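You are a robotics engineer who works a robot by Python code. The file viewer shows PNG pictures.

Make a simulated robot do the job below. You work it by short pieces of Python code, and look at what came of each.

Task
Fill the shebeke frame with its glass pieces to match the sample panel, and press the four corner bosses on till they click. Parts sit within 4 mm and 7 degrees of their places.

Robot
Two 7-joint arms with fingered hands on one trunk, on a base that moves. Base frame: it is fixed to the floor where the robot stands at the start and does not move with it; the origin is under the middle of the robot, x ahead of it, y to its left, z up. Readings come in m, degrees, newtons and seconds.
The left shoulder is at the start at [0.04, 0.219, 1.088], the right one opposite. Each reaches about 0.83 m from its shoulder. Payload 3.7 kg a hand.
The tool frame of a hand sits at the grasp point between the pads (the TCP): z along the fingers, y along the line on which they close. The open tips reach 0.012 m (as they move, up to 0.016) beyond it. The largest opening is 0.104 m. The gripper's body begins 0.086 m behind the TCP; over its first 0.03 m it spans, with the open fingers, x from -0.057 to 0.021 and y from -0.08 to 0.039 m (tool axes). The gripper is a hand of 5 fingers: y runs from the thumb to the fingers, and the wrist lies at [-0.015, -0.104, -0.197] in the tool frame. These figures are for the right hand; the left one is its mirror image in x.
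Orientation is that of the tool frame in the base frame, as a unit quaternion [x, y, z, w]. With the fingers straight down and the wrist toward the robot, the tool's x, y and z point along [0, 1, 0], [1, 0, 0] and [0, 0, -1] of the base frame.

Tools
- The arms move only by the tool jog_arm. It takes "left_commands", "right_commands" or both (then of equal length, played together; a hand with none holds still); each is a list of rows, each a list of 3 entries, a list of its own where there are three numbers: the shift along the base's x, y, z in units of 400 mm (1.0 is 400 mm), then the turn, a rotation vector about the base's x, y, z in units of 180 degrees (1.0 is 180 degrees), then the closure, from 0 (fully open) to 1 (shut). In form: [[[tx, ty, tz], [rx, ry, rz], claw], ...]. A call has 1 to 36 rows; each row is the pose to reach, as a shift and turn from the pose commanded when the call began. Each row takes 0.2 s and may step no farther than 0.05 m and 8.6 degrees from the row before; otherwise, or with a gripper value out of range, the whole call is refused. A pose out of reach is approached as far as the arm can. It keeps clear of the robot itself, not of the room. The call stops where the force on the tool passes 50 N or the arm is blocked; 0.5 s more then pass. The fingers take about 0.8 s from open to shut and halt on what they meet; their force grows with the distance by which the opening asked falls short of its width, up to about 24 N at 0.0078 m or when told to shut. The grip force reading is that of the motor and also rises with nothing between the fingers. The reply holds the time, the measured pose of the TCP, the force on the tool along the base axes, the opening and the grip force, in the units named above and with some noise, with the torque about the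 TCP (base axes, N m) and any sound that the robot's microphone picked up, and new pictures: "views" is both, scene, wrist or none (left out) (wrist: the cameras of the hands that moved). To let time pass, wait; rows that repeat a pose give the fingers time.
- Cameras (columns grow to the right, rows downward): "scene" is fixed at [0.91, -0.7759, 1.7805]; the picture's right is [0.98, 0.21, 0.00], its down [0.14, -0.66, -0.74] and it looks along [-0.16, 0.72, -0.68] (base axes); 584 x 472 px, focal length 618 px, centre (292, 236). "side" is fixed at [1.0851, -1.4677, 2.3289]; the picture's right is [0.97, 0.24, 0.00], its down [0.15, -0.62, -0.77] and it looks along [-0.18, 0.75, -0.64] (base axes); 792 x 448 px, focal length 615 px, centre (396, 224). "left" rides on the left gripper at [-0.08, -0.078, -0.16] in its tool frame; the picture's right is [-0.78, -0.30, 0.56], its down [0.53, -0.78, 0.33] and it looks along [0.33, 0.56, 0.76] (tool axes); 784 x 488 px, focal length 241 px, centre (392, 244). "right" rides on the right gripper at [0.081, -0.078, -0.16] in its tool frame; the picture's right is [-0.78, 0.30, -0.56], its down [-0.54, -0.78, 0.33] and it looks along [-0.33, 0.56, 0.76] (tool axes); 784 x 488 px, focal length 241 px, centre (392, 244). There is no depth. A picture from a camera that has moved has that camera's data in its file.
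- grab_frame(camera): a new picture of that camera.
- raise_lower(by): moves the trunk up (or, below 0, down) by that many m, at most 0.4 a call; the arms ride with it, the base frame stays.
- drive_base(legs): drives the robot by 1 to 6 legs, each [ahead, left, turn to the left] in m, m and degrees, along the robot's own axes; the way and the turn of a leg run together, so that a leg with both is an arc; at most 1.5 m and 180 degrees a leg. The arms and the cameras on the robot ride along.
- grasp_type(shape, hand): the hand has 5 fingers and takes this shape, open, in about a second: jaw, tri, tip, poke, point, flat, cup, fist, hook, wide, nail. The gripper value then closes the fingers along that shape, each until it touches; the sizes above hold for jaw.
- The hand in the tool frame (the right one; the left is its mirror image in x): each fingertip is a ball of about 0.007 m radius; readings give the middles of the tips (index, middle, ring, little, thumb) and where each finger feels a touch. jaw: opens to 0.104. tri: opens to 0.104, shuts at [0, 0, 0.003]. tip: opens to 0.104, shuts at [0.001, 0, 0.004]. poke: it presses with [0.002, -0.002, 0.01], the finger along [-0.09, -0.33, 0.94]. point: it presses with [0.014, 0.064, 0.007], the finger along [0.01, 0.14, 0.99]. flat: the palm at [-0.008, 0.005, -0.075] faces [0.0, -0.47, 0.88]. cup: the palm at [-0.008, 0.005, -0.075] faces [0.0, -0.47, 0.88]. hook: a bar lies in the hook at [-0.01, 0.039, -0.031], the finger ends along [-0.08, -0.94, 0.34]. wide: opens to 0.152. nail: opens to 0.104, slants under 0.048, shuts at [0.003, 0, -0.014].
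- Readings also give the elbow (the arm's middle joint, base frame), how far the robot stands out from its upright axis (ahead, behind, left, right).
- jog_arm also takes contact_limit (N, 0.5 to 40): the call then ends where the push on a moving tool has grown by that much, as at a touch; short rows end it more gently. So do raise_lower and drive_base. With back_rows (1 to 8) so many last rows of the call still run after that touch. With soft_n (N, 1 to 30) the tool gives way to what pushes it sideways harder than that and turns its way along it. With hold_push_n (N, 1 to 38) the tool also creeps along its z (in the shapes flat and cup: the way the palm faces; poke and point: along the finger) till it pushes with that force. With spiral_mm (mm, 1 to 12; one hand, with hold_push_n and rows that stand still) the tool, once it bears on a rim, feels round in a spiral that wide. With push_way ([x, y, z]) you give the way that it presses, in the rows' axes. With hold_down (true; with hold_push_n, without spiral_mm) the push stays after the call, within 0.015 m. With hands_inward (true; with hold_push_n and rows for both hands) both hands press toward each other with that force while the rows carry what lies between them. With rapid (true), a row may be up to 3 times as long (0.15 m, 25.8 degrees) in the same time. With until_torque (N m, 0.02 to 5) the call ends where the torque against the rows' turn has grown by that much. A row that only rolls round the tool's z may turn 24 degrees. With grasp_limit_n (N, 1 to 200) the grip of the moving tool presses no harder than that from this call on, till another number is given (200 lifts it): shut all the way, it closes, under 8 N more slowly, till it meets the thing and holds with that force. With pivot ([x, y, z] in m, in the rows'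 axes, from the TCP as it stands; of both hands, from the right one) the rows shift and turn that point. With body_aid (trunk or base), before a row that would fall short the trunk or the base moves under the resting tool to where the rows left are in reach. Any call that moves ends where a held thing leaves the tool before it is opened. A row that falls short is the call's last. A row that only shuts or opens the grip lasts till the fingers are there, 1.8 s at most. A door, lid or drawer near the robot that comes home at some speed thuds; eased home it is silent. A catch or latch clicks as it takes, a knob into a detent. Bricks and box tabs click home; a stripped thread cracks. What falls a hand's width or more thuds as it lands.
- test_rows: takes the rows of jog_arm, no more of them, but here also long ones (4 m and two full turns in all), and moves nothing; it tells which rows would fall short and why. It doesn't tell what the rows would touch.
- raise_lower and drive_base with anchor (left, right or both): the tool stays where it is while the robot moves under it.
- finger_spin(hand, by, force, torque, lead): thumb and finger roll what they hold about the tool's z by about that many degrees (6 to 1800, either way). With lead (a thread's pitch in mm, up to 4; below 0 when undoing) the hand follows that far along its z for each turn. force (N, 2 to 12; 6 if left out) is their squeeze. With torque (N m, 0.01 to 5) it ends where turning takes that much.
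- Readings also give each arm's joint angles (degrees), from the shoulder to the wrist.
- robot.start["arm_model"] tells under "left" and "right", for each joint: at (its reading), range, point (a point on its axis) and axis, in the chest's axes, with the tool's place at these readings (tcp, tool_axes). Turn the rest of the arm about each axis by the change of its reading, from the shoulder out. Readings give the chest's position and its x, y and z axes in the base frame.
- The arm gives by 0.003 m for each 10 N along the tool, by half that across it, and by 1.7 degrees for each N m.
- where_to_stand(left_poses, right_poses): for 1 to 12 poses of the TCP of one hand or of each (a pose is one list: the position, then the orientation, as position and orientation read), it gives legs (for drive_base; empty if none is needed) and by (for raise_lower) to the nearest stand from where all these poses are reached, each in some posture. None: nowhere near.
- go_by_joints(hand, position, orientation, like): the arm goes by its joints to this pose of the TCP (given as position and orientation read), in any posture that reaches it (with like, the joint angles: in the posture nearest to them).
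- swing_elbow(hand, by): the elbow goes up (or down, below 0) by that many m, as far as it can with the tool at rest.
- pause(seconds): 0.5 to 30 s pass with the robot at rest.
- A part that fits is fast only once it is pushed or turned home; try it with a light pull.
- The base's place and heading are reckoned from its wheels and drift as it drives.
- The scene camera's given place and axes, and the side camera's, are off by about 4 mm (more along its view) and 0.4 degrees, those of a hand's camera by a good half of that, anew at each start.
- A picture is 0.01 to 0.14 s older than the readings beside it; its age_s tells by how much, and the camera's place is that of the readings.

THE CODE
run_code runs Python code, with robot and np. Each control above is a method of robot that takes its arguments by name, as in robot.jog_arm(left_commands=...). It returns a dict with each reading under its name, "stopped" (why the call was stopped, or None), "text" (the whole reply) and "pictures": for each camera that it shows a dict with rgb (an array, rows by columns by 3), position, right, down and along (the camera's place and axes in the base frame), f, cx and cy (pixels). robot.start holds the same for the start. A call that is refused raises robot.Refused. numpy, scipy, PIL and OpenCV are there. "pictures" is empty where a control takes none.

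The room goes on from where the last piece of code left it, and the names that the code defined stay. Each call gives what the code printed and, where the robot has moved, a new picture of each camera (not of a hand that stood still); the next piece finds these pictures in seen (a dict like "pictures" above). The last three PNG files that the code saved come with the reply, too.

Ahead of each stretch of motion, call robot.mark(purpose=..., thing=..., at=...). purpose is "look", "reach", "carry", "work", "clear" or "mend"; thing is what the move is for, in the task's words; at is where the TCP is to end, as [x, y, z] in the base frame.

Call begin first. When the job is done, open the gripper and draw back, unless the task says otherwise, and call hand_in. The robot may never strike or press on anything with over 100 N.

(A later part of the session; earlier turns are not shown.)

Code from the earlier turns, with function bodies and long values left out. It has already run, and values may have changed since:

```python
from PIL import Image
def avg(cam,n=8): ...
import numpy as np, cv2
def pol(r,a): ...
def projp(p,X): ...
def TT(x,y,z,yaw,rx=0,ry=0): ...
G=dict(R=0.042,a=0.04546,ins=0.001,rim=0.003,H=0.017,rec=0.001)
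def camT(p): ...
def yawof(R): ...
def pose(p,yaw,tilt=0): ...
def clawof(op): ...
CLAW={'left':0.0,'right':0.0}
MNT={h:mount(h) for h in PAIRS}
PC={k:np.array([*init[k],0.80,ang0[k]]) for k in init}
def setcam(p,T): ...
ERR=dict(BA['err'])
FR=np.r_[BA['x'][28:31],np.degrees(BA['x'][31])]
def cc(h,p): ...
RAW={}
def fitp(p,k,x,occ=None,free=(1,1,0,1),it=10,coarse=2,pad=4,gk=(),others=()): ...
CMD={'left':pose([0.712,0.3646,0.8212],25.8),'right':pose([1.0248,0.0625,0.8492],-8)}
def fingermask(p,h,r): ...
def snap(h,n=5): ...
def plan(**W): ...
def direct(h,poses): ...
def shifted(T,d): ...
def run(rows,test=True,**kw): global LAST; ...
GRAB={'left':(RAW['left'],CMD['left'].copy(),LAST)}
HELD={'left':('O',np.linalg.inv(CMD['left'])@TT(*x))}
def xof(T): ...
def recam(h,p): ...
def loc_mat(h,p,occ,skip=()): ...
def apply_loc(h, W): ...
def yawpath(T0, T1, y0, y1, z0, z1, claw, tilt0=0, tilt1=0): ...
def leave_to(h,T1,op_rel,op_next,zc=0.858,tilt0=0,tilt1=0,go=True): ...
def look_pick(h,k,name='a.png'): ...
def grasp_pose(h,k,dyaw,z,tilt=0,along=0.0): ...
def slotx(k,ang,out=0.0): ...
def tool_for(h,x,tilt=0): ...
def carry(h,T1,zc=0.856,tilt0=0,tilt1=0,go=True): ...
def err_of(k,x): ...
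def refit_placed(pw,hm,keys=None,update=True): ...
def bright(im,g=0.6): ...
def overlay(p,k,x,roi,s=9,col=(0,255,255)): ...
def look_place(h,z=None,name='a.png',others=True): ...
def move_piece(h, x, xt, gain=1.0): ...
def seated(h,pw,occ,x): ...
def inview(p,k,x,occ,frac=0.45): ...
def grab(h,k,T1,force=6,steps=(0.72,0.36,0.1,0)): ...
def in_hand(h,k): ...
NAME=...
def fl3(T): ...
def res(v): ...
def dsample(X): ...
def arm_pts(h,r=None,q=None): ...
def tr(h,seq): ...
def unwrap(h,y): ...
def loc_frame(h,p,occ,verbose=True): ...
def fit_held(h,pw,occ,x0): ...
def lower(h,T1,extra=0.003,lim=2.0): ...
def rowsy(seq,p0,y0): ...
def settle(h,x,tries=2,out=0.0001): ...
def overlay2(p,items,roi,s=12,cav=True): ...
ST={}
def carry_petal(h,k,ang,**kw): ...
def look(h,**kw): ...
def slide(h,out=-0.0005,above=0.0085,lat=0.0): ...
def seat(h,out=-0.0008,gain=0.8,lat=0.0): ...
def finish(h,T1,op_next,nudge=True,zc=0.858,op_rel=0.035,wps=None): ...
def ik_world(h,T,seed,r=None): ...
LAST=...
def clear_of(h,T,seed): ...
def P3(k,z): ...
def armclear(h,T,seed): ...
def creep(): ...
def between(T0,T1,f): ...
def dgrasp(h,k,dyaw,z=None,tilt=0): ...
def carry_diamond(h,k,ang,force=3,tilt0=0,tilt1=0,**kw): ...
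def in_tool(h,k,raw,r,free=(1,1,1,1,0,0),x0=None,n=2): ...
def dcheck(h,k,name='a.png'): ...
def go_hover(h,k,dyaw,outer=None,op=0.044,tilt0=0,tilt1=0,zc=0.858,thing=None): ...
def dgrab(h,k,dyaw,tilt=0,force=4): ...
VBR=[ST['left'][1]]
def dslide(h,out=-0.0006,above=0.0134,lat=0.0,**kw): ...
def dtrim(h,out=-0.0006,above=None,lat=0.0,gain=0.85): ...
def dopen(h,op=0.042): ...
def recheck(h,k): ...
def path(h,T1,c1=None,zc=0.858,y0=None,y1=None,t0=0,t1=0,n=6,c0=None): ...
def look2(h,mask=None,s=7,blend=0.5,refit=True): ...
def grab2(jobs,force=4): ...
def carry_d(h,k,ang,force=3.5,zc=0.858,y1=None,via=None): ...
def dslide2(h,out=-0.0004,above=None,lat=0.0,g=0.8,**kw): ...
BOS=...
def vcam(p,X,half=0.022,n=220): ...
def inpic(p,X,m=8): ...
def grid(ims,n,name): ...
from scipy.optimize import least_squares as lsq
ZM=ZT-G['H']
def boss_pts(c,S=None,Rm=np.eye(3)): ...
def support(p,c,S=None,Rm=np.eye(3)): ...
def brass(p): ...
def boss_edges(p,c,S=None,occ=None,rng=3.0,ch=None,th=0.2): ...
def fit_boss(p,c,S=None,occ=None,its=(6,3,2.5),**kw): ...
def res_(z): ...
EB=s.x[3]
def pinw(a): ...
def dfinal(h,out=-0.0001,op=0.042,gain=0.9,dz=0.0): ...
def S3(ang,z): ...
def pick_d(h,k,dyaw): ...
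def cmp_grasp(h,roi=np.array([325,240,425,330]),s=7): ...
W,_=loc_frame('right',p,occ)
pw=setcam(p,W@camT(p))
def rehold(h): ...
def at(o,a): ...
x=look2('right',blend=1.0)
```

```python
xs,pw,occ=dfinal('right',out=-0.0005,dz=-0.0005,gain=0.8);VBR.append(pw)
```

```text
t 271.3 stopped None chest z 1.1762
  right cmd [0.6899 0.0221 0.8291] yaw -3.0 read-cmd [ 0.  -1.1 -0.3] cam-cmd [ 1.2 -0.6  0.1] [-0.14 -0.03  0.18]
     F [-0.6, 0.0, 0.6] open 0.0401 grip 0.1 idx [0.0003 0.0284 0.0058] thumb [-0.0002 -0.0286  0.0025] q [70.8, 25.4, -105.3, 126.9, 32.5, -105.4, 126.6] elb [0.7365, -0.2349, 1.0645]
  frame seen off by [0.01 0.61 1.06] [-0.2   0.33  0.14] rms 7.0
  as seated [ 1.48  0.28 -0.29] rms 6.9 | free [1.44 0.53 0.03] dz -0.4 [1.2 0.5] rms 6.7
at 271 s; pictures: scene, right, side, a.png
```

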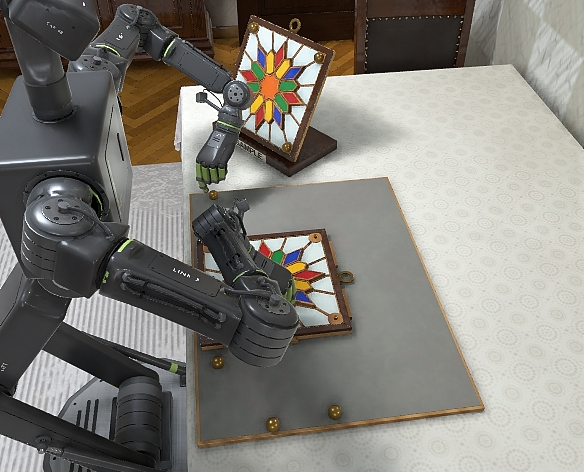

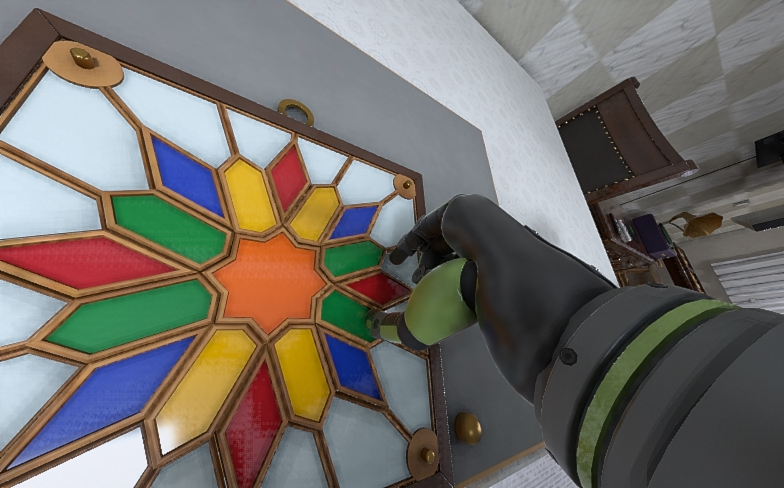

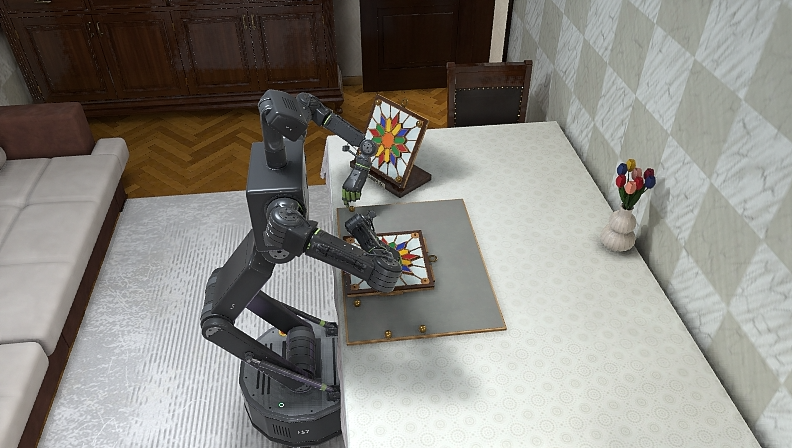

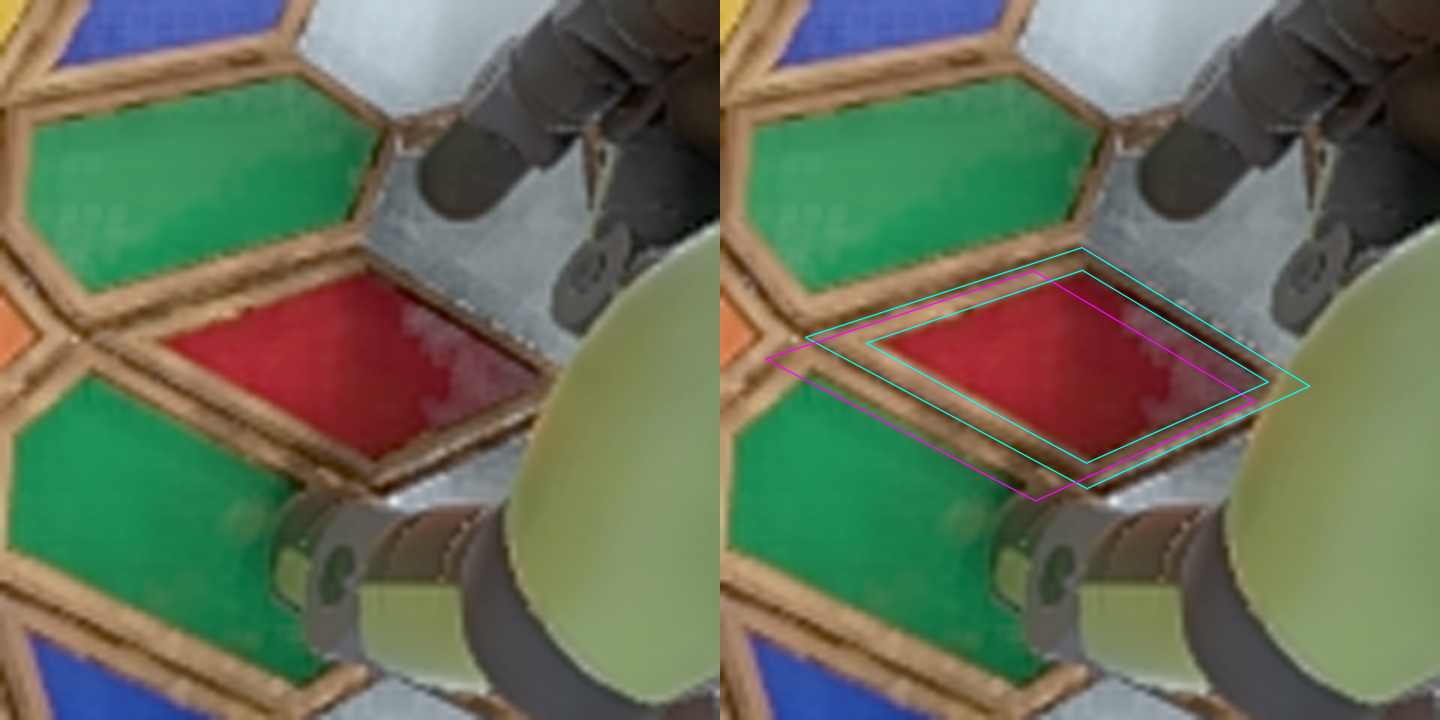

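```python
BOS['b3'][:2]=[0.8501,-0.1752];BOS['b4'][:2]=[0.748,-0.2238];BOS['b2'][:2]=[0.6136,-0.118]
p0=CMD['right'][:3,3];y0=-3.0
def B3_(k,z): return [BOS[k][0],BOS[k][1],z]
def Pn(a,z): return [*pinw(a)[:2],z]
seq=[([*p0[:2],0.858],y0),(B3_('b3',0.858),40),(B3_('b3',0.802),40),(B3_('b3',0.858),40),(Pn(-45,0.858),40),(Pn(-45,0.818),40),(Pn(-45,0.858),40),(B3_('b4',0.858),110),(B3_('b4',0.802),110),(B3_('b4',0.858),110),(Pn(45,0.858),115),(Pn(45,0.818),115)]
t=robot.test_rows(right_commands=rowsy(seq,p0,y0))['text'];print(t[:500])
pl=CMD['left'][:3,3]
seq=[(B3_('bL',0.802),-110),(B3_('bL',0.858),-110),(Pn(135,0.858),-170),(Pn(135,0.818),-170),(Pn(135,0.858),-170),(B3_('b2',0.858),-70),(B3_('b2',0.802),-70),(B3_('b2',0.858),-70),(Pn(-135,0.858),-70),(Pn(-135,0.818),-70)]
print(robot.test_rows(left_commands=rowsy(seq,pl,-110))['text'][:500])
if t.startswith('every'):
    Th=pose(B3_('b3',0.832),40)
    robot.mark(purpose='reach',thing=NAME['b'],at=fl3(pose(B3_('b3',0.804),40)))
    r=run(plan(right=path('right',Th,clawof(0.038),n=3)))
```

```text
every row is in reach
right fingertips at the last pose, as now bent (base frame): [[0.719, 0.282, 0.814], [0.741, 0.256, 0.867], [0.757, 0.261, 0.876], [0.768, 0.263, 0.882], [0.743, 0.229, 0.816]]
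left hand would fall short: row 6, 7, 8, 9, 10 (row 6: the arm would meet the other arm; short by 0.176 m and 57.0 degrees; the last pose is in reach with the trunk moved by -0.3 m; with body_aid the robot looks for a place from which the rows are in reach)
left fingertips at the last pose, as now bent (base frame): [[0.598, -0.083, 0.815], [0.595, -0.049, 0.867], [0.609, -0.041, 0.875], [0.619, -0.036, 0.881], [0.579, -0.03, 0.816]]
t 274.7 stopped None chest z 1.1788
  right cmd [ 0.8501 -0.1752  0.832 ] yaw 40.0 read-cmd [ 1.5 -2.2  0.2] cam-cmd [ 1.1 -1.1 -1.2] [0.29 0.03 0.01]
     F [0.3, -0.2, -0.4] open 0.0369 grip 0.1 idx [0.0005 0.0261 0.0057] thumb [-0.0003 -0.0281  0.0028] q [85.3, 75.8, -114.5, 112.1, 53.8, -30.3, 36.3] elb [0.6299, -0.4693, 1.1551]
at 275 s; pictures: scene, right, left, side
```

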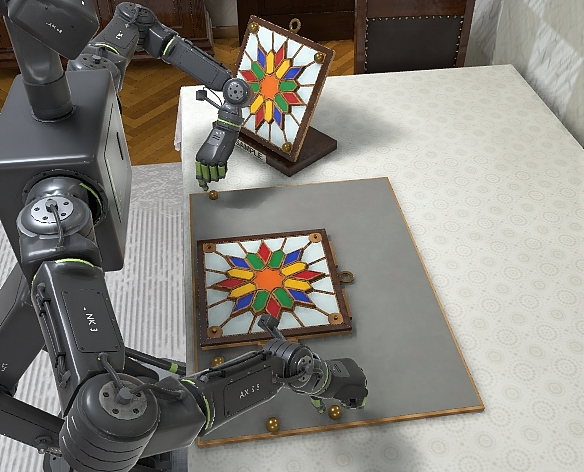

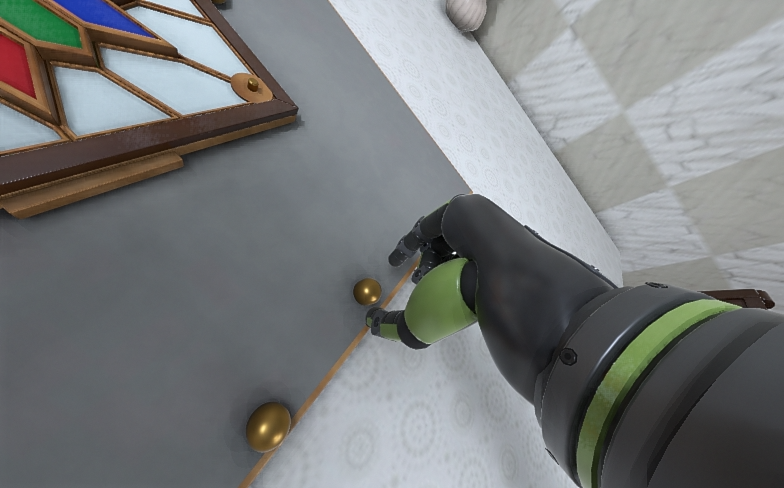

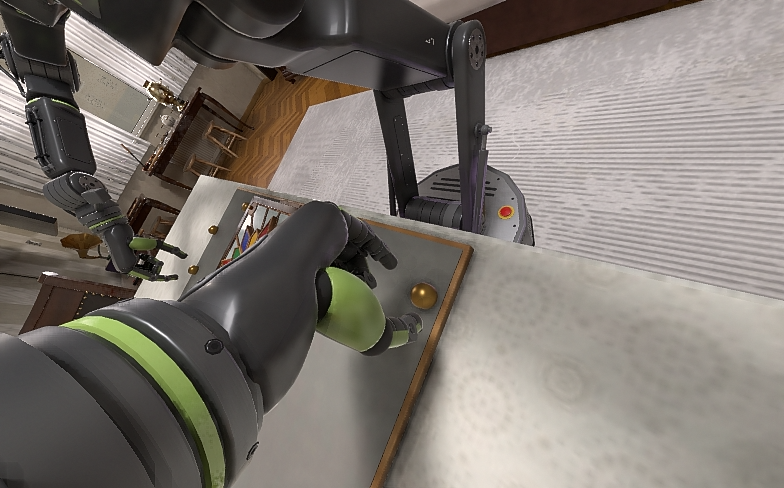

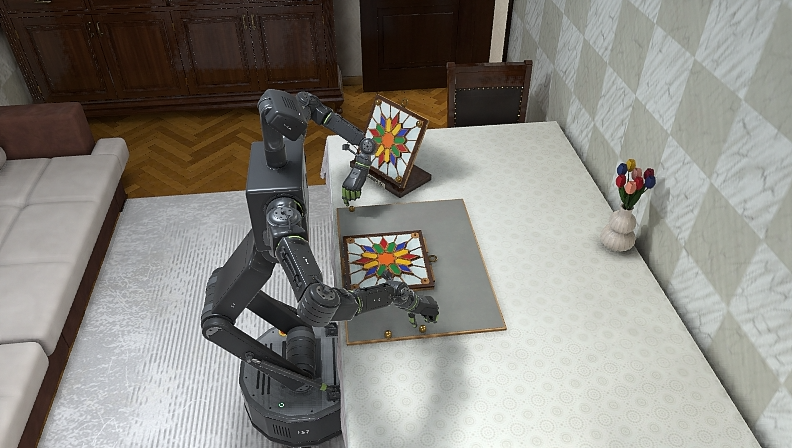

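```python
def draw_boss(p,c,roi=None,s=10,extra=()):
    u=projp(p,c+[0,0,0.009])[0].astype(int);roi=np.array([u[0]-35,u[1]-32,u[0]+35,u[1]+32]) if roi is None else roi
    im=cv2.resize(bright(p['rgb'][roi[1]:roi[3],roi[0]:roi[2]],0.7),None,fx=s,fy=s,interpolation=cv2.INTER_CUBIC);raw=im.copy()
    def dr(Q,col): cv2.polylines(im,[np.round(((Q-roi[:2])*s-.5)*16).astype(np.int32)],True,col,1,cv2.LINE_AA,4)
    dr(support(p,c)[1],(0,255,255))
    for P_ in extra: dr(projp(p,P_),(255,0,255))
    return np.hstack([raw,im])
def look_boss(h,k,frame=True):
    p,occ=snap(h,12)
    if frame:
        W,_=loc_frame(h,p,occ);p=setcam(p,W@camT(p));apply_loc(h,W)
        Tt=camT(p)@np.linalg.inv(MNT[h]@ERR[h]);print('  tool by frame',np.round(Tt[:3,3],4),'cmd',np.round(CMD[h][:3,3],4),'read',LAST[h+'_position'])
    o=fit_boss(p,BOS[k],occ=occ);print('  boss',np.round(o[0],4),'moved',np.round((o[0]-BOS[k])*1000,2),'rms %.2f n %d'%o[1:3])
    Image.fromarray(draw_boss(p,o[0])).save('a.png');return p,o[0]
p,c=look_boss('right','b3')
o=fit_boss(p,BOS['b4']);print(o[:3])
```

```text
frame seen off by [-0.01  3.14 -1.57] [-0.76 -0.32 -0.52] rms 6.6
  tool by frame [ 0.8541 -0.1758  0.831 ] cmd [ 0.8541 -0.1758  0.831 ] read [0.8516, -0.1774, 0.8322]
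  boss [ 0.8524 -0.1754  0.7886] moved [ 2.32 -0.23  0.  ] rms 0.49 n 43
(array([ 0.75071149, -0.22510666,  0.78862328]), 0.5286570302966852, 46)
at 275 s; pictures: a.png
```

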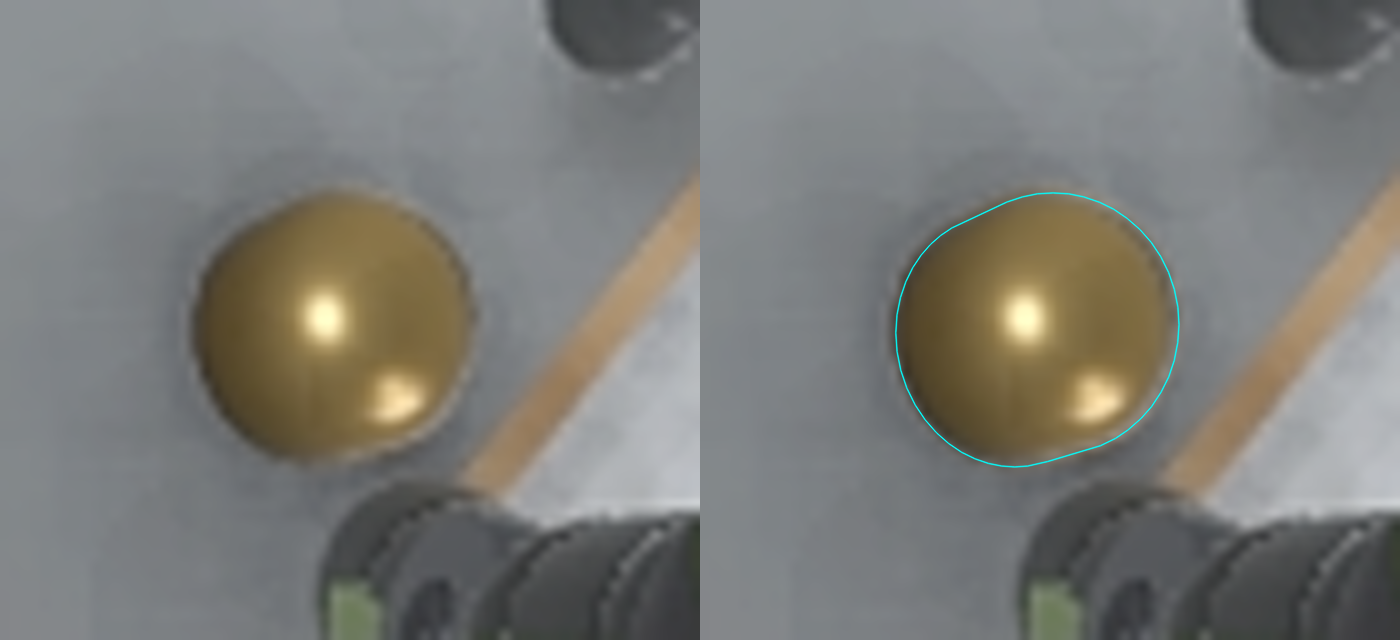

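```python
def fit_boss(p,c,S=None,occ=None,its=(6,3,2.5),**kw):
    c=np.array(c,float)
    for rng in its:
        e=boss_edges(p,c,S,occ,rng,**kw);m=np.isfinite(e)
        if m.sum()<10: return None
        s=lsq(lambda z:(support(p,c+[z[0]/1e3,z[1]/1e3,0],S)[0]+EB-e)[m],[0,0],loss='soft_l1',f_scale=0.3,jac='3-point');c[:2]+=s.x/1e3
    return c,float(np.sqrt(np.mean(s.fun**2))),int(m.sum()),e
ZB={'left':0.8023,'right':0.8034}
BH={}
def grab_boss(h,k,c,force=6,z=None):
    yaw=yawof(CMD[h][:3,:3]);T1=pose([c[0],c[1],ZB[h] if z is None else z],yaw);T1=shifted(T1,T1[:3,1]*[0.0007,0.0007,0])
    dz=CMD[h][2,3]-T1[2,3];cl=CLAW[h]
    r=run(direct(h,[(shifted(T1,[0,0,dz*f]),cl) for f in (0.72,0.36,0.1,0)]+[(T1,1.0)]),grasp_limit_n=force,contact_limit=3)
    if r is None or r['stopped']: return None
    BOS[k]=c.copy();return r
def boss_in_hand(h,k,frame=False):
    p,occ=snap(h,12);Tt=CMD[h]
    if frame:
        W,_=loc_frame(h,p,occ);p=setcam(p,W@camT(p));Tt=camT(p)@np.linalg.inv(MNT[h]@ERR[h]);print('  tool by frame',np.round(Tt[:3,3],4))
    o=fit_boss(p,np.r_[Tt[:2,3],ZM],occ=occ);BH[h]=(np.linalg.inv(Tt)@np.r_[o[0],1])[:3];GRAB[h]=(RAW[h],CMD[h].copy(),LAST)
    print('  boss base in tool',np.round(BH[h]*1000,2),'rms %.2f n %d'%o[1:3]);Image.fromarray(draw_boss(p,o[0])).save('a.png')
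c=fit_boss(p,c)[0]
r=grab_boss('right','b3',c)
if r: boss_in_hand('right','b3',True)
```

```text
t 277.5 stopped None chest z 1.1788
  right cmd [ 0.8528 -0.1747  0.8034] yaw 40.8 read-cmd [-3.4 -1.5  1.6] cam-cmd [-2.6 -1.4  3.2] [ 0.16  0.11 -0.67]
     F [0.0, -0.8, 0.5] open 0.0177 grip 6.0 idx [0.0009 0.0129 0.0047] thumb [ 0.0001 -0.02    0.003 ] q [80.6, 73.6, -114.1, 109.5, 47.8, -27.4, 41.2] elb [0.6395, -0.466, 1.1442]
  > right_touch: [[0.0003, 0.008, 0.0045], -, -, -, [-0.0007, -0.0147, 0.0048]]
  frame seen off by [-1.14 -3.43  0.6 ] [1.05 0.4  0.37] rms 6.7
  tool by frame [ 0.849  -0.1748  0.8056]
  boss base in tool [-0.87 -3.25 16.97] rms 0.17 n 22
at 277 s; pictures: scene, right, side, a.png
```

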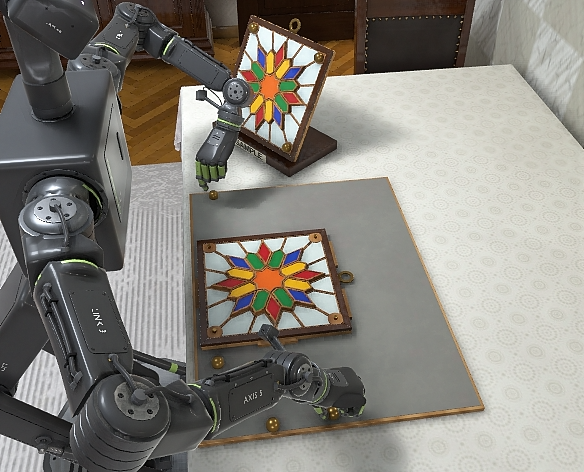

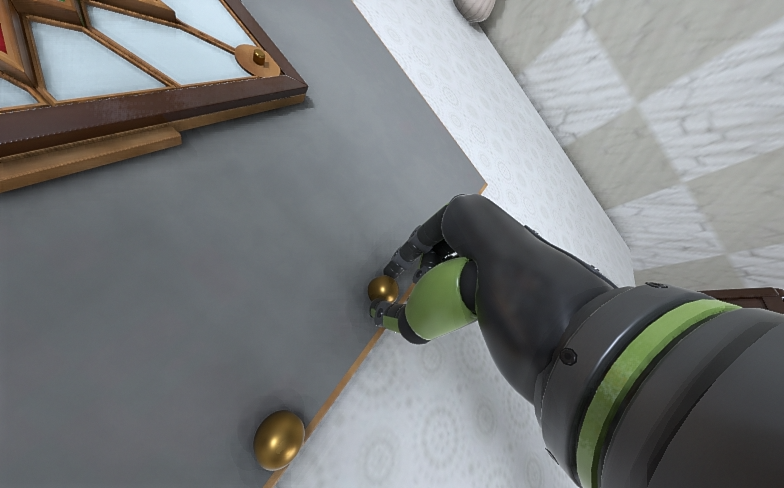

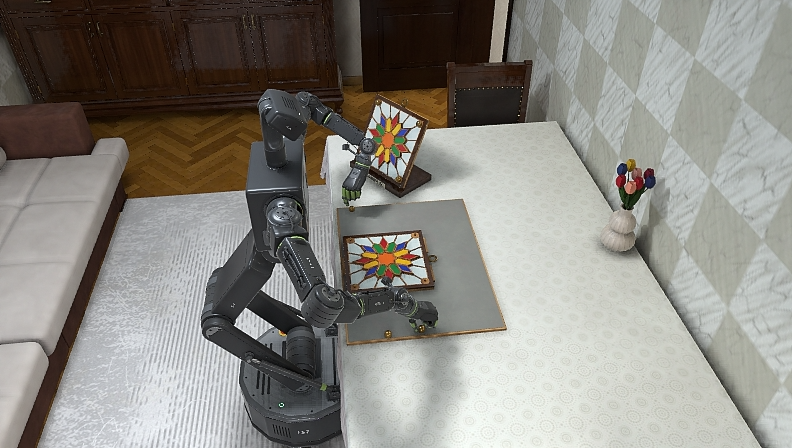

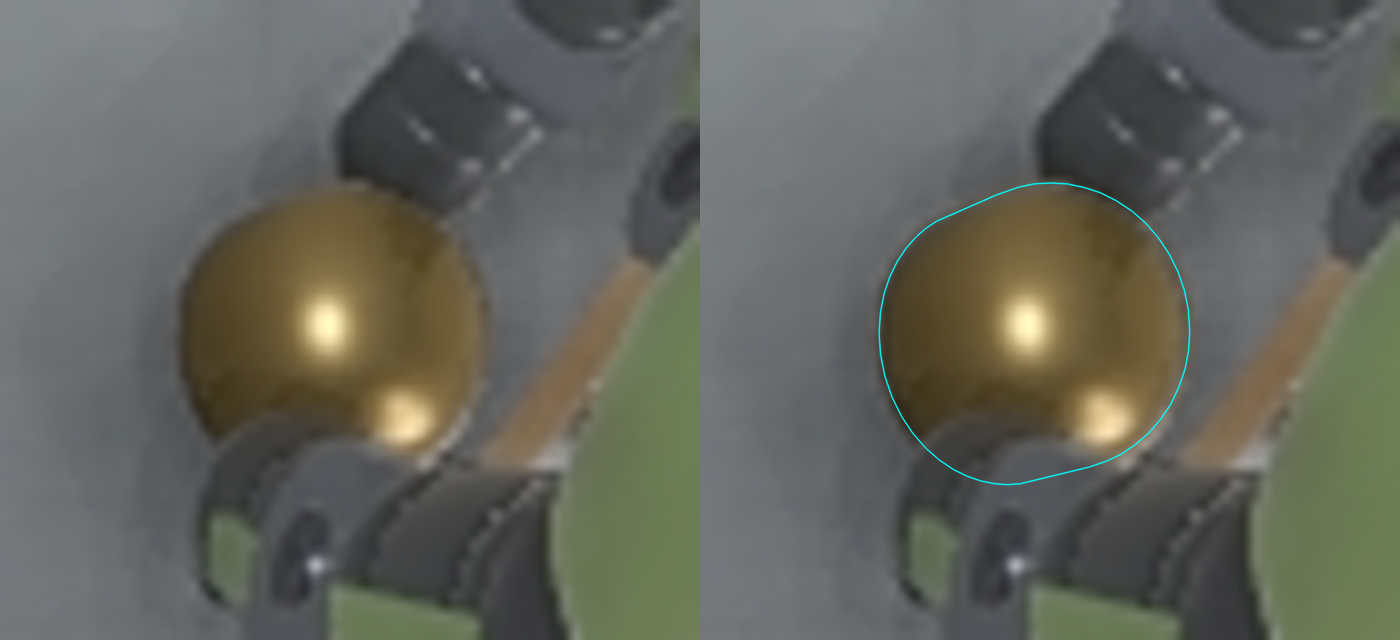

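```python
def boss_tool(h,raw,r,z,c0=None,th=0.2):
    Tc=pose([0,0,0],0);p=setcam(raw,Tc@MNT[h]@ERR[h]);occ=fingermask(p,h,r)
    c=(Tc@np.r_[BH[h][:2] if c0 is None else c0,z,1])[:3];o=fit_boss(p,c,occ=occ,its=(3,2.5),th=th)
    return (np.linalg.inv(Tc)@np.r_[o[0],1])[:3],o[1],o[2],draw_boss(p,o[0],roi=np.array([345,255,425,325]) if h=='right' else np.array([359,255,439,325]),s=9)
BH['right']=boss_tool('right',GRAB['right'][0],GRAB['right'][2],0.016)[0];print(BH['right']*1000)
robot.mark(purpose='carry',thing=NAME['b'],at=fl3(pose(Pn(-45,0.821),40)))
r=run(direct('right',[(shifted(CMD['right'],[0,0,z]),1) for z in (0.004,0.009,0.014)]))
o=boss_tool('right',avg('right',12)[0],LAST,0.016);print(o[0]*1000,o[1:3]);Image.fromarray(o[3]).save('a.png')
```

```text
[-0.46722186 -3.7242444  16.        ]
t 278.6 stopped None chest z 1.1788
  right cmd [ 0.8528 -0.1747  0.8174] yaw 40.8 read-cmd [-3.7  0.4  2.4] cam-cmd [-5.   1.6  1.9] [ 0.22  0.2  -0.78]
     F [-1.1, 0.7, -0.3] open 0.0147 grip 5.5 idx [0.0007 0.0136 0.0045] thumb [ 0.0011 -0.019   0.0039] q [84.8, 74.4, -116.3, 111.3, 50.1, -28.9, 40.1] elb [0.6373, -0.468, 1.1533]
  > right_touch: [[0.0012, 0.0091, 0.005], -, -, -, [-0.0001, -0.0139, 0.0047]]
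[ 0.1067235 -3.4886678 16.       ] (0.20902156237483993, 19)
at 279 s; pictures: scene, right, side, a.png
```

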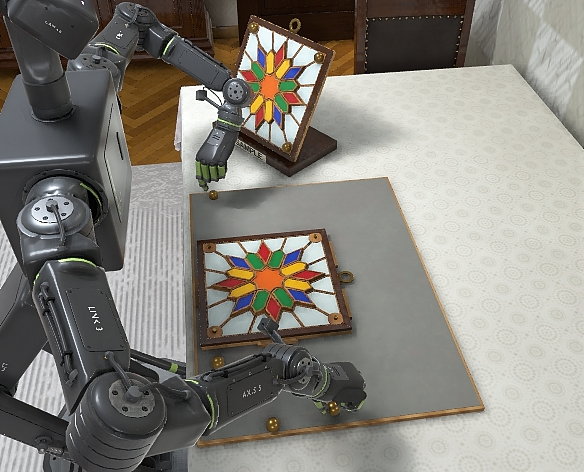

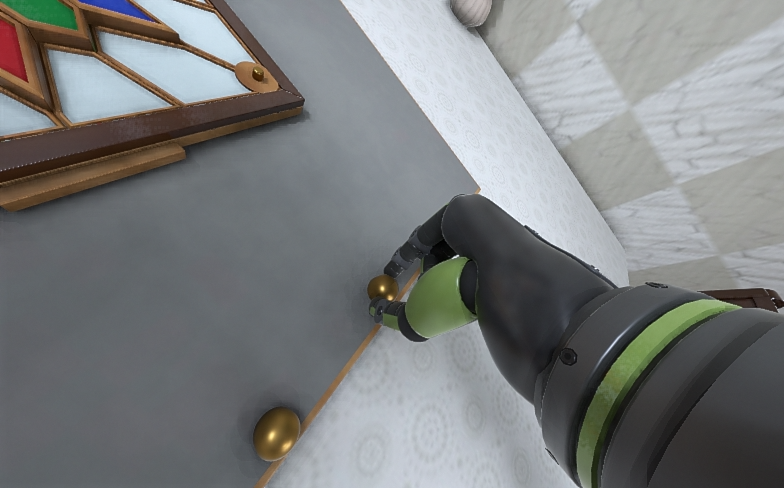

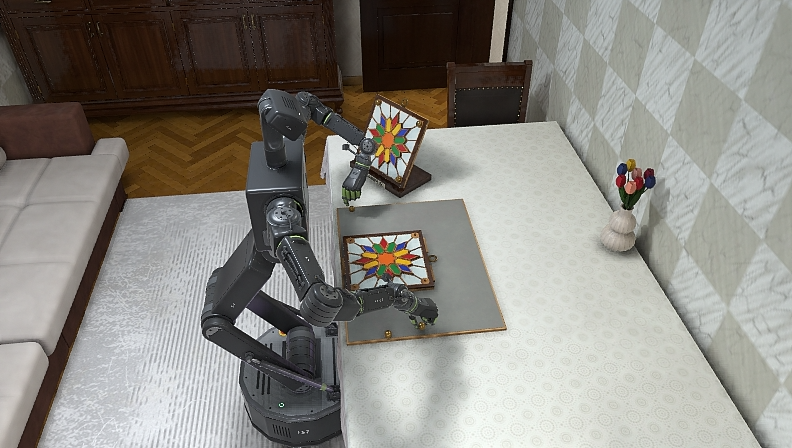

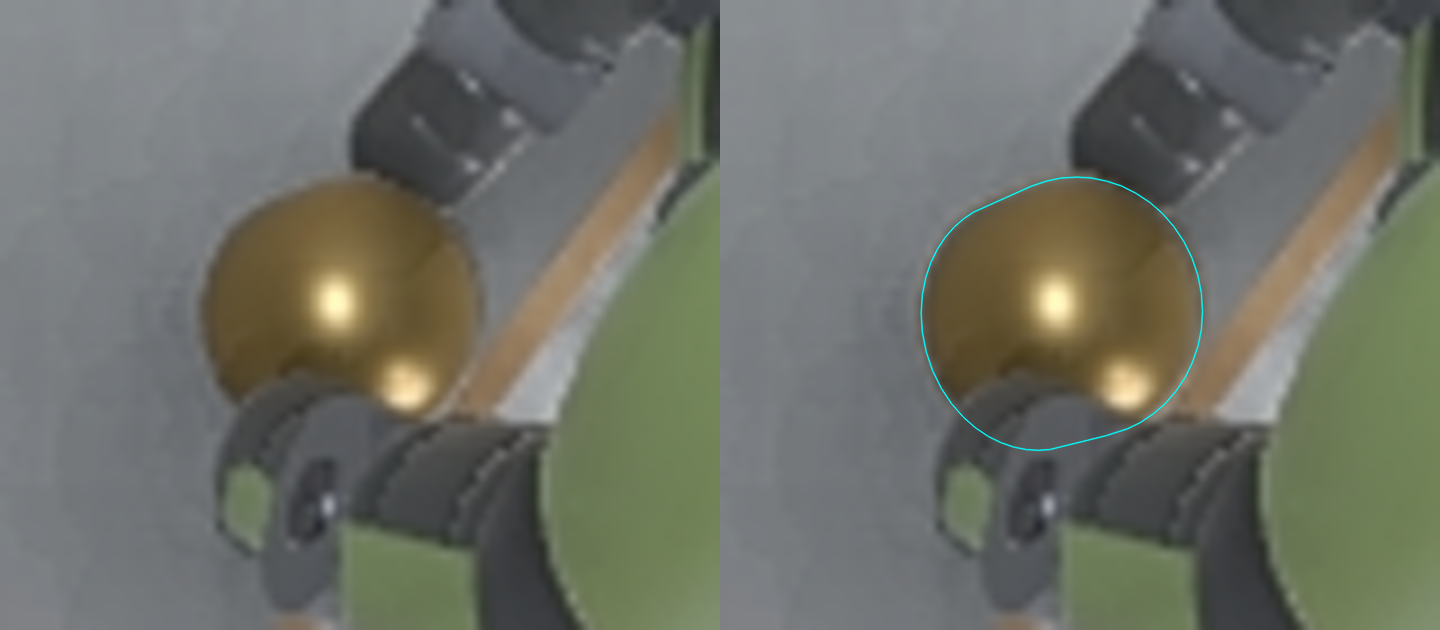

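```python
BH['right']=boss_tool('right',avg('right',12)[0],LAST,0.017)[0];print(BH['right']*1000)
ZPAD=FR[2]+G['ph']
def boss_T(h,a,base_z,yaw):
    T=pose([0,0,0],yaw);T[:3,3]=np.r_[pinw(a)[:2],base_z]-T[:3,:3]@BH[h];return T
def look_pin(h,a,th=0.2,fit=True):
    p,occ=snap(h,12);Tt0=CMD[h];c0=(Tt0@np.r_[BH[h],1])[:3]
    m=np.zeros(occ.shape,np.uint8);cv2.fillConvexPoly(m,np.round(support(p,c0)[1]).astype(np.int32),1);m=cv2.dilate(m,np.ones((7,7)))>0
    W,_=loc_frame(h,p,occ|m);pw=setcam(p,W@camT(p));apply_loc(h,W);Tt=camT(pw)@np.linalg.inv(MNT[h]@ERR[h])
    c=(Tt@np.r_[BH[h],1])[:3];e=(c-np.r_[pinw(a)[:2],ZPAD])*1000
    print('  rigid: base - pad centre',np.round(e,2),'| tool',np.round(Tt[:3,3],4))
    t=LAST[h+'_touch']
    if t[0] is not None and t[4] is not None: print('  touch mid',np.round((np.array(t[0])+t[4])*500,2),'BH',np.round(BH[h]*1000,2))
    an=np.linspace(0,2*np.pi,40);ring=lambda r_,z:np.c_[pinw(a)[0]+r_*np.cos(an),pinw(a)[1]+r_*np.sin(an),0*an+z]
    Image.fromarray(draw_boss(pw,c,roi=np.array([335,255,420,335]) if h=='right' else np.array([364,255,449,335]),s=9,extra=[ring(0.004,ZPAD),ring(0.004,ZPAD+0.007),ring(G['pr'],ZPAD)])).save('a.png')
    ST[h]=(c,pw,occ);return c
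def carry_boss(h,a,yaw,above=0.014):
    Th=boss_T(h,a,ZPAD+above,yaw);w=path(h,Th,zc=0.86,n=4,y1=yaw);w.insert(-1,(shifted(Th,[0,0,0.012]),1))
    r=run(plan(**{h:w}))
    if r is None or r['stopped']: return None
    return look_pin(h,a)
c=carry_boss('right',-45,40)
```

```text
[-0.28185838 -2.97765999 17.        ]
t 281.6 stopped None chest z 1.1765
  right cmd [0.819  0.0297 0.8366] yaw 40.0 read-cmd [-2.8 -1.4  2.1] cam-cmd [-3.4 -1.9  0.4] [ 0.05  0.31 -0.62]
     F [-1.3, -0.6, -0.3] open 0.0146 grip 6.4 idx [0.0007 0.0136 0.0045] thumb [ 0.0011 -0.019   0.0039] q [82.4, 42.9, -108.3, 111.7, 38.4, -52.4, 71.3] elb [0.7328, -0.3288, 1.1288]
  > right_touch: [[0.0011, 0.0094, 0.0054], -, -, -, [0.0002, -0.014, 0.005]]
  frame seen off by [ 2.06 -1.15 -0.38] [ 0.6  -0.14 -0.21] rms 8.2
  rigid: base - pad centre [-2.73 -0.47 13.65] | tool [0.8163 0.0292 0.8362]
  touch mid [ 0.65 -2.3   5.2 ] BH [-0.28 -2.98 17.  ]
at 282 s; pictures: scene, right, left, side, a.png
```

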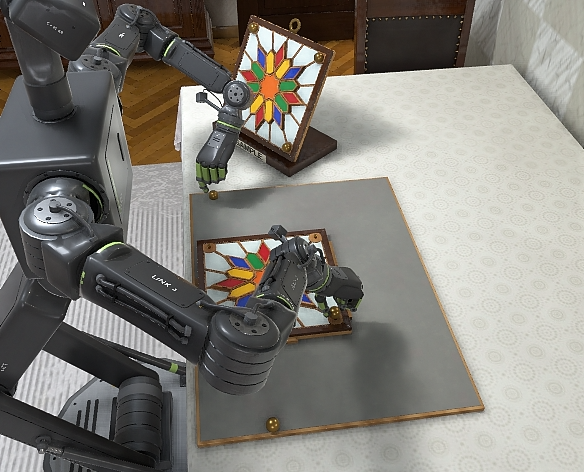

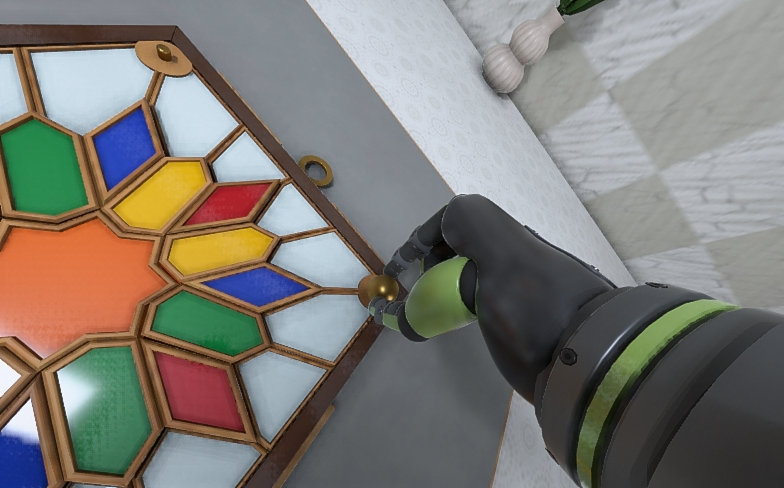

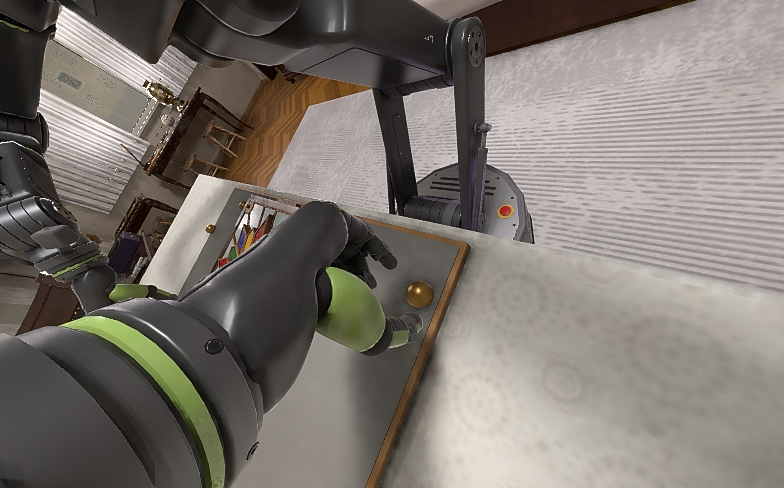

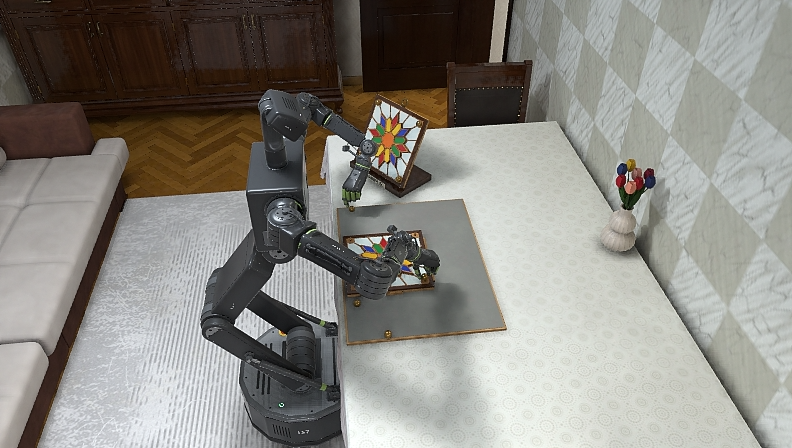

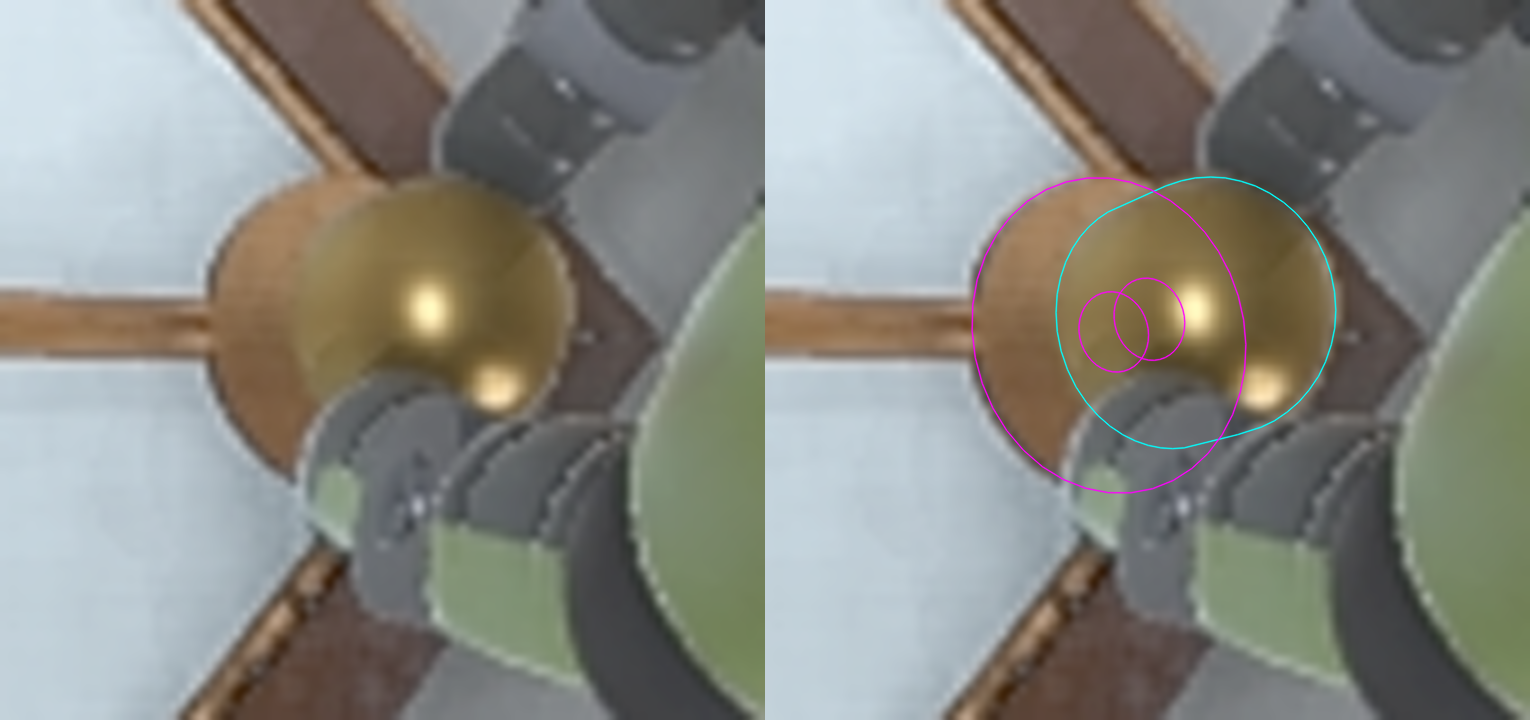

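```python
BH['right']=BH['right']+[0.0002,0.0003,0]
def boss_to(h,a,base,gain=1.0):
    c=(CMD[h]@np.r_[BH[h],1])[:3];d=np.r_[pinw(a)[:2],ZPAD+base]-c;d[:2]*=gain;return shifted(CMD[h],d)
T1=boss_to('right',-45,0.0095,gain=0.8)
r=run(direct('right',[(shifted(T1,[0,0,0.002]),1),(T1,1)]),contact_limit=3)
c=look_pin('right',-45)
```

```text
t 282.4 stopped None chest z 1.1765
  right cmd [0.8184 0.0293 0.8321] yaw 39.4 read-cmd [-2.  -0.7  1.3] cam-cmd [-0.9  0.1  1.8] [ 0.06  0.18 -0.23]
     F [-0.7, 0.4, 0.1] open 0.0146 grip 6.6 idx [0.0007 0.0136 0.0045] thumb [ 0.0011 -0.019   0.0039] q [81.8, 42.6, -108.2, 111.0, 38.0, -52.3, 71.6] elb [0.7364, -0.3223, 1.1273]
  > right_touch: [[0.0003, 0.0081, 0.0045], -, -, -, [0.0, -0.0131, 0.0055]]
  frame seen off by [ 0.51 -0.46 -1.54] [-0.08 -0.31 -0.29] rms 8.4
  rigid: base - pad centre [-0.86  0.6   9.76] | tool [0.8182 0.0299 0.8324]
  touch mid [ 0.15 -2.5   5.  ] BH [-0.08 -2.68 17.  ]
at 282 s; pictures: scene, right, side, a.png
```

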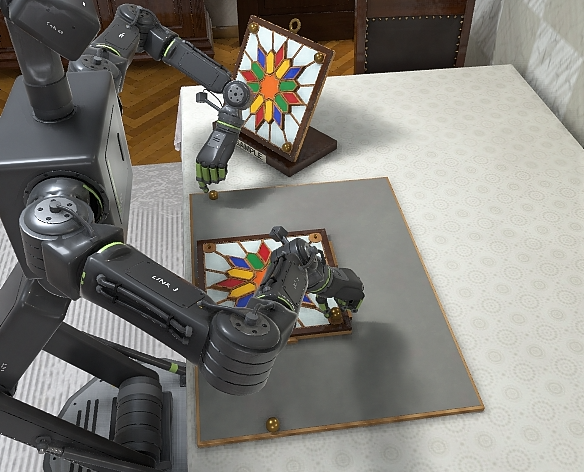

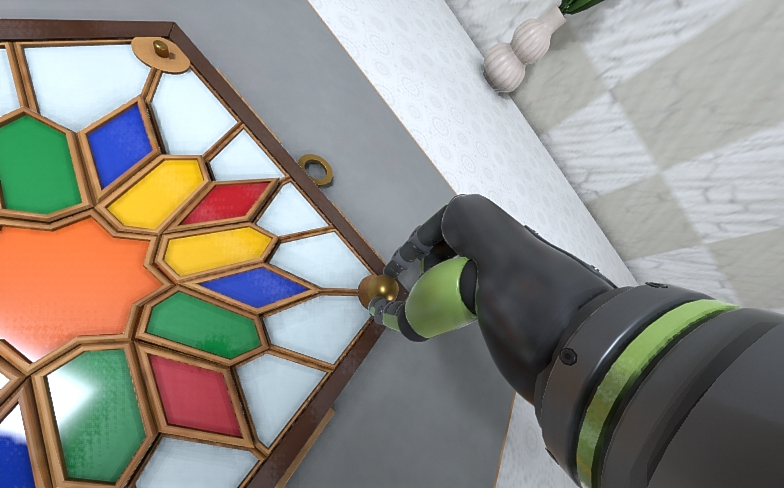

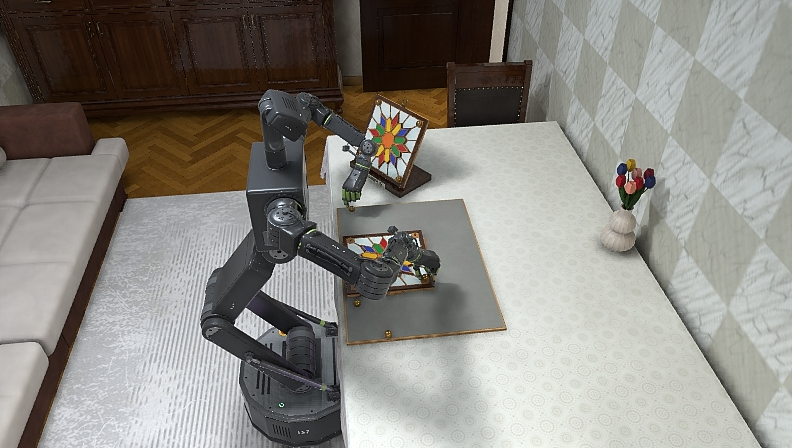

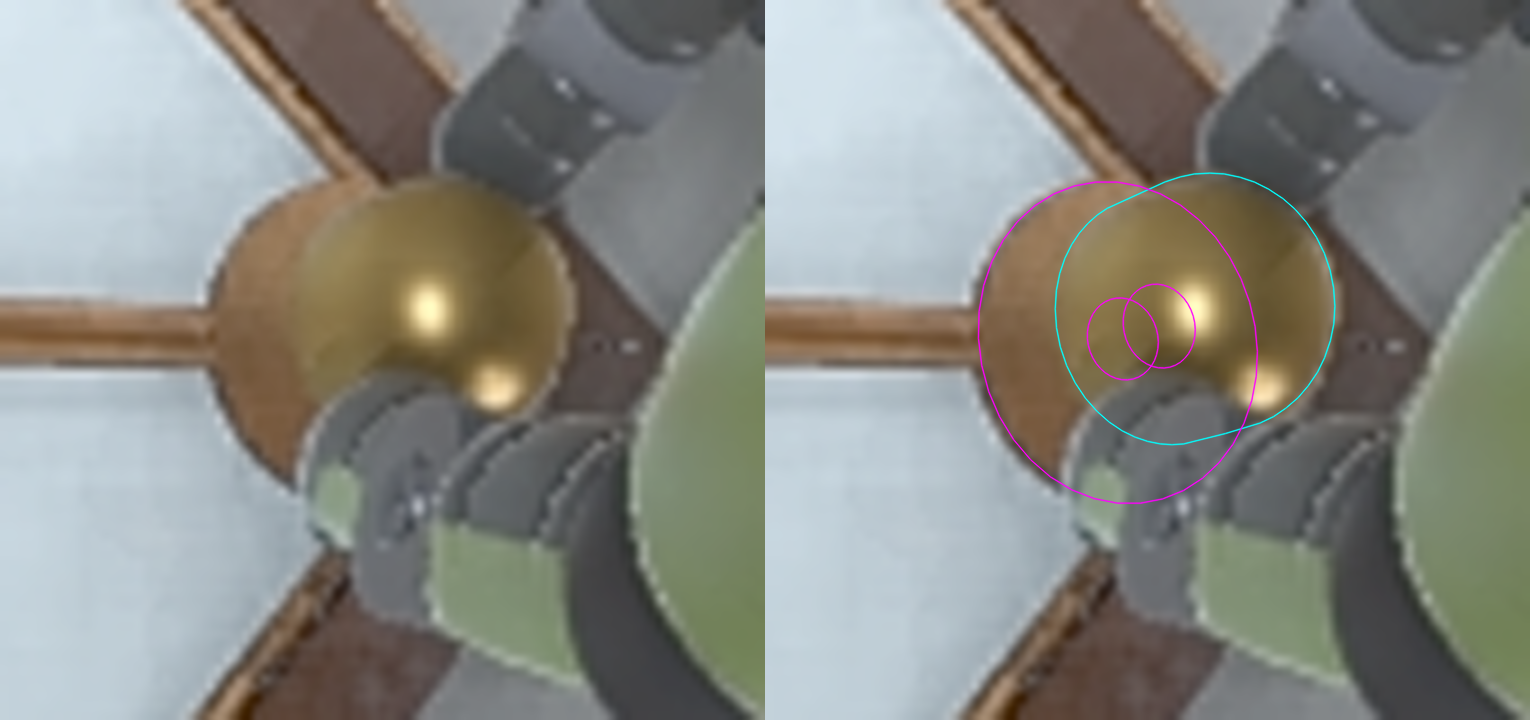

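```python
T1=boss_to('right',-45,0.0,gain=0.65);d=CMD['right'][2,3]-T1[2,3]
zs=np.arange(d-0.0008,-0.0025,-0.0013)
r=run(direct('right',[(shifted(T1,[0,0,z]),1) for z in zs]),contact_limit=2.5)
if r['stopped']: CMD['right']=shifted(T1,[0,0,CMD['right'][2,3]-T1[2,3]])
c=look_pin('right',-45)
```

```text
t 284.5 stopped None chest z 1.1765
  right cmd [0.8186 0.0296 0.8212] yaw 39.5 read-cmd [-1.1 -0.3  3.2] cam-cmd [-0.8 -0.2  2.6] [ 0.1   0.16 -0.51]
     F [1.5, 0.3, 1.3] open 0.0161 grip 6.3 idx [0.0007 0.0136 0.0045] thumb [ 0.0003 -0.0184  0.0035] q [80.4, 42.1, -108.2, 109.9, 36.5, -51.7, 72.1] elb [0.7368, -0.3225, 1.1193]
  > right_touch: [[0.0016, 0.0092, 0.0038], -, -, -, [-0.0014, -0.0144, 0.0054]]
  frame seen off by [-0.46 -1.91 -2.26] [ 0.54 -0.15 -0.11] rms 8.3
  rigid: base - pad centre [-0.45  0.63  0.28] | tool [0.8185 0.03   0.8229]
  touch mid [ 0.1 -2.6  4.6] BH [-0.08 -2.68 17.  ]
at 284 s; pictures: scene, right, side, a.png
```

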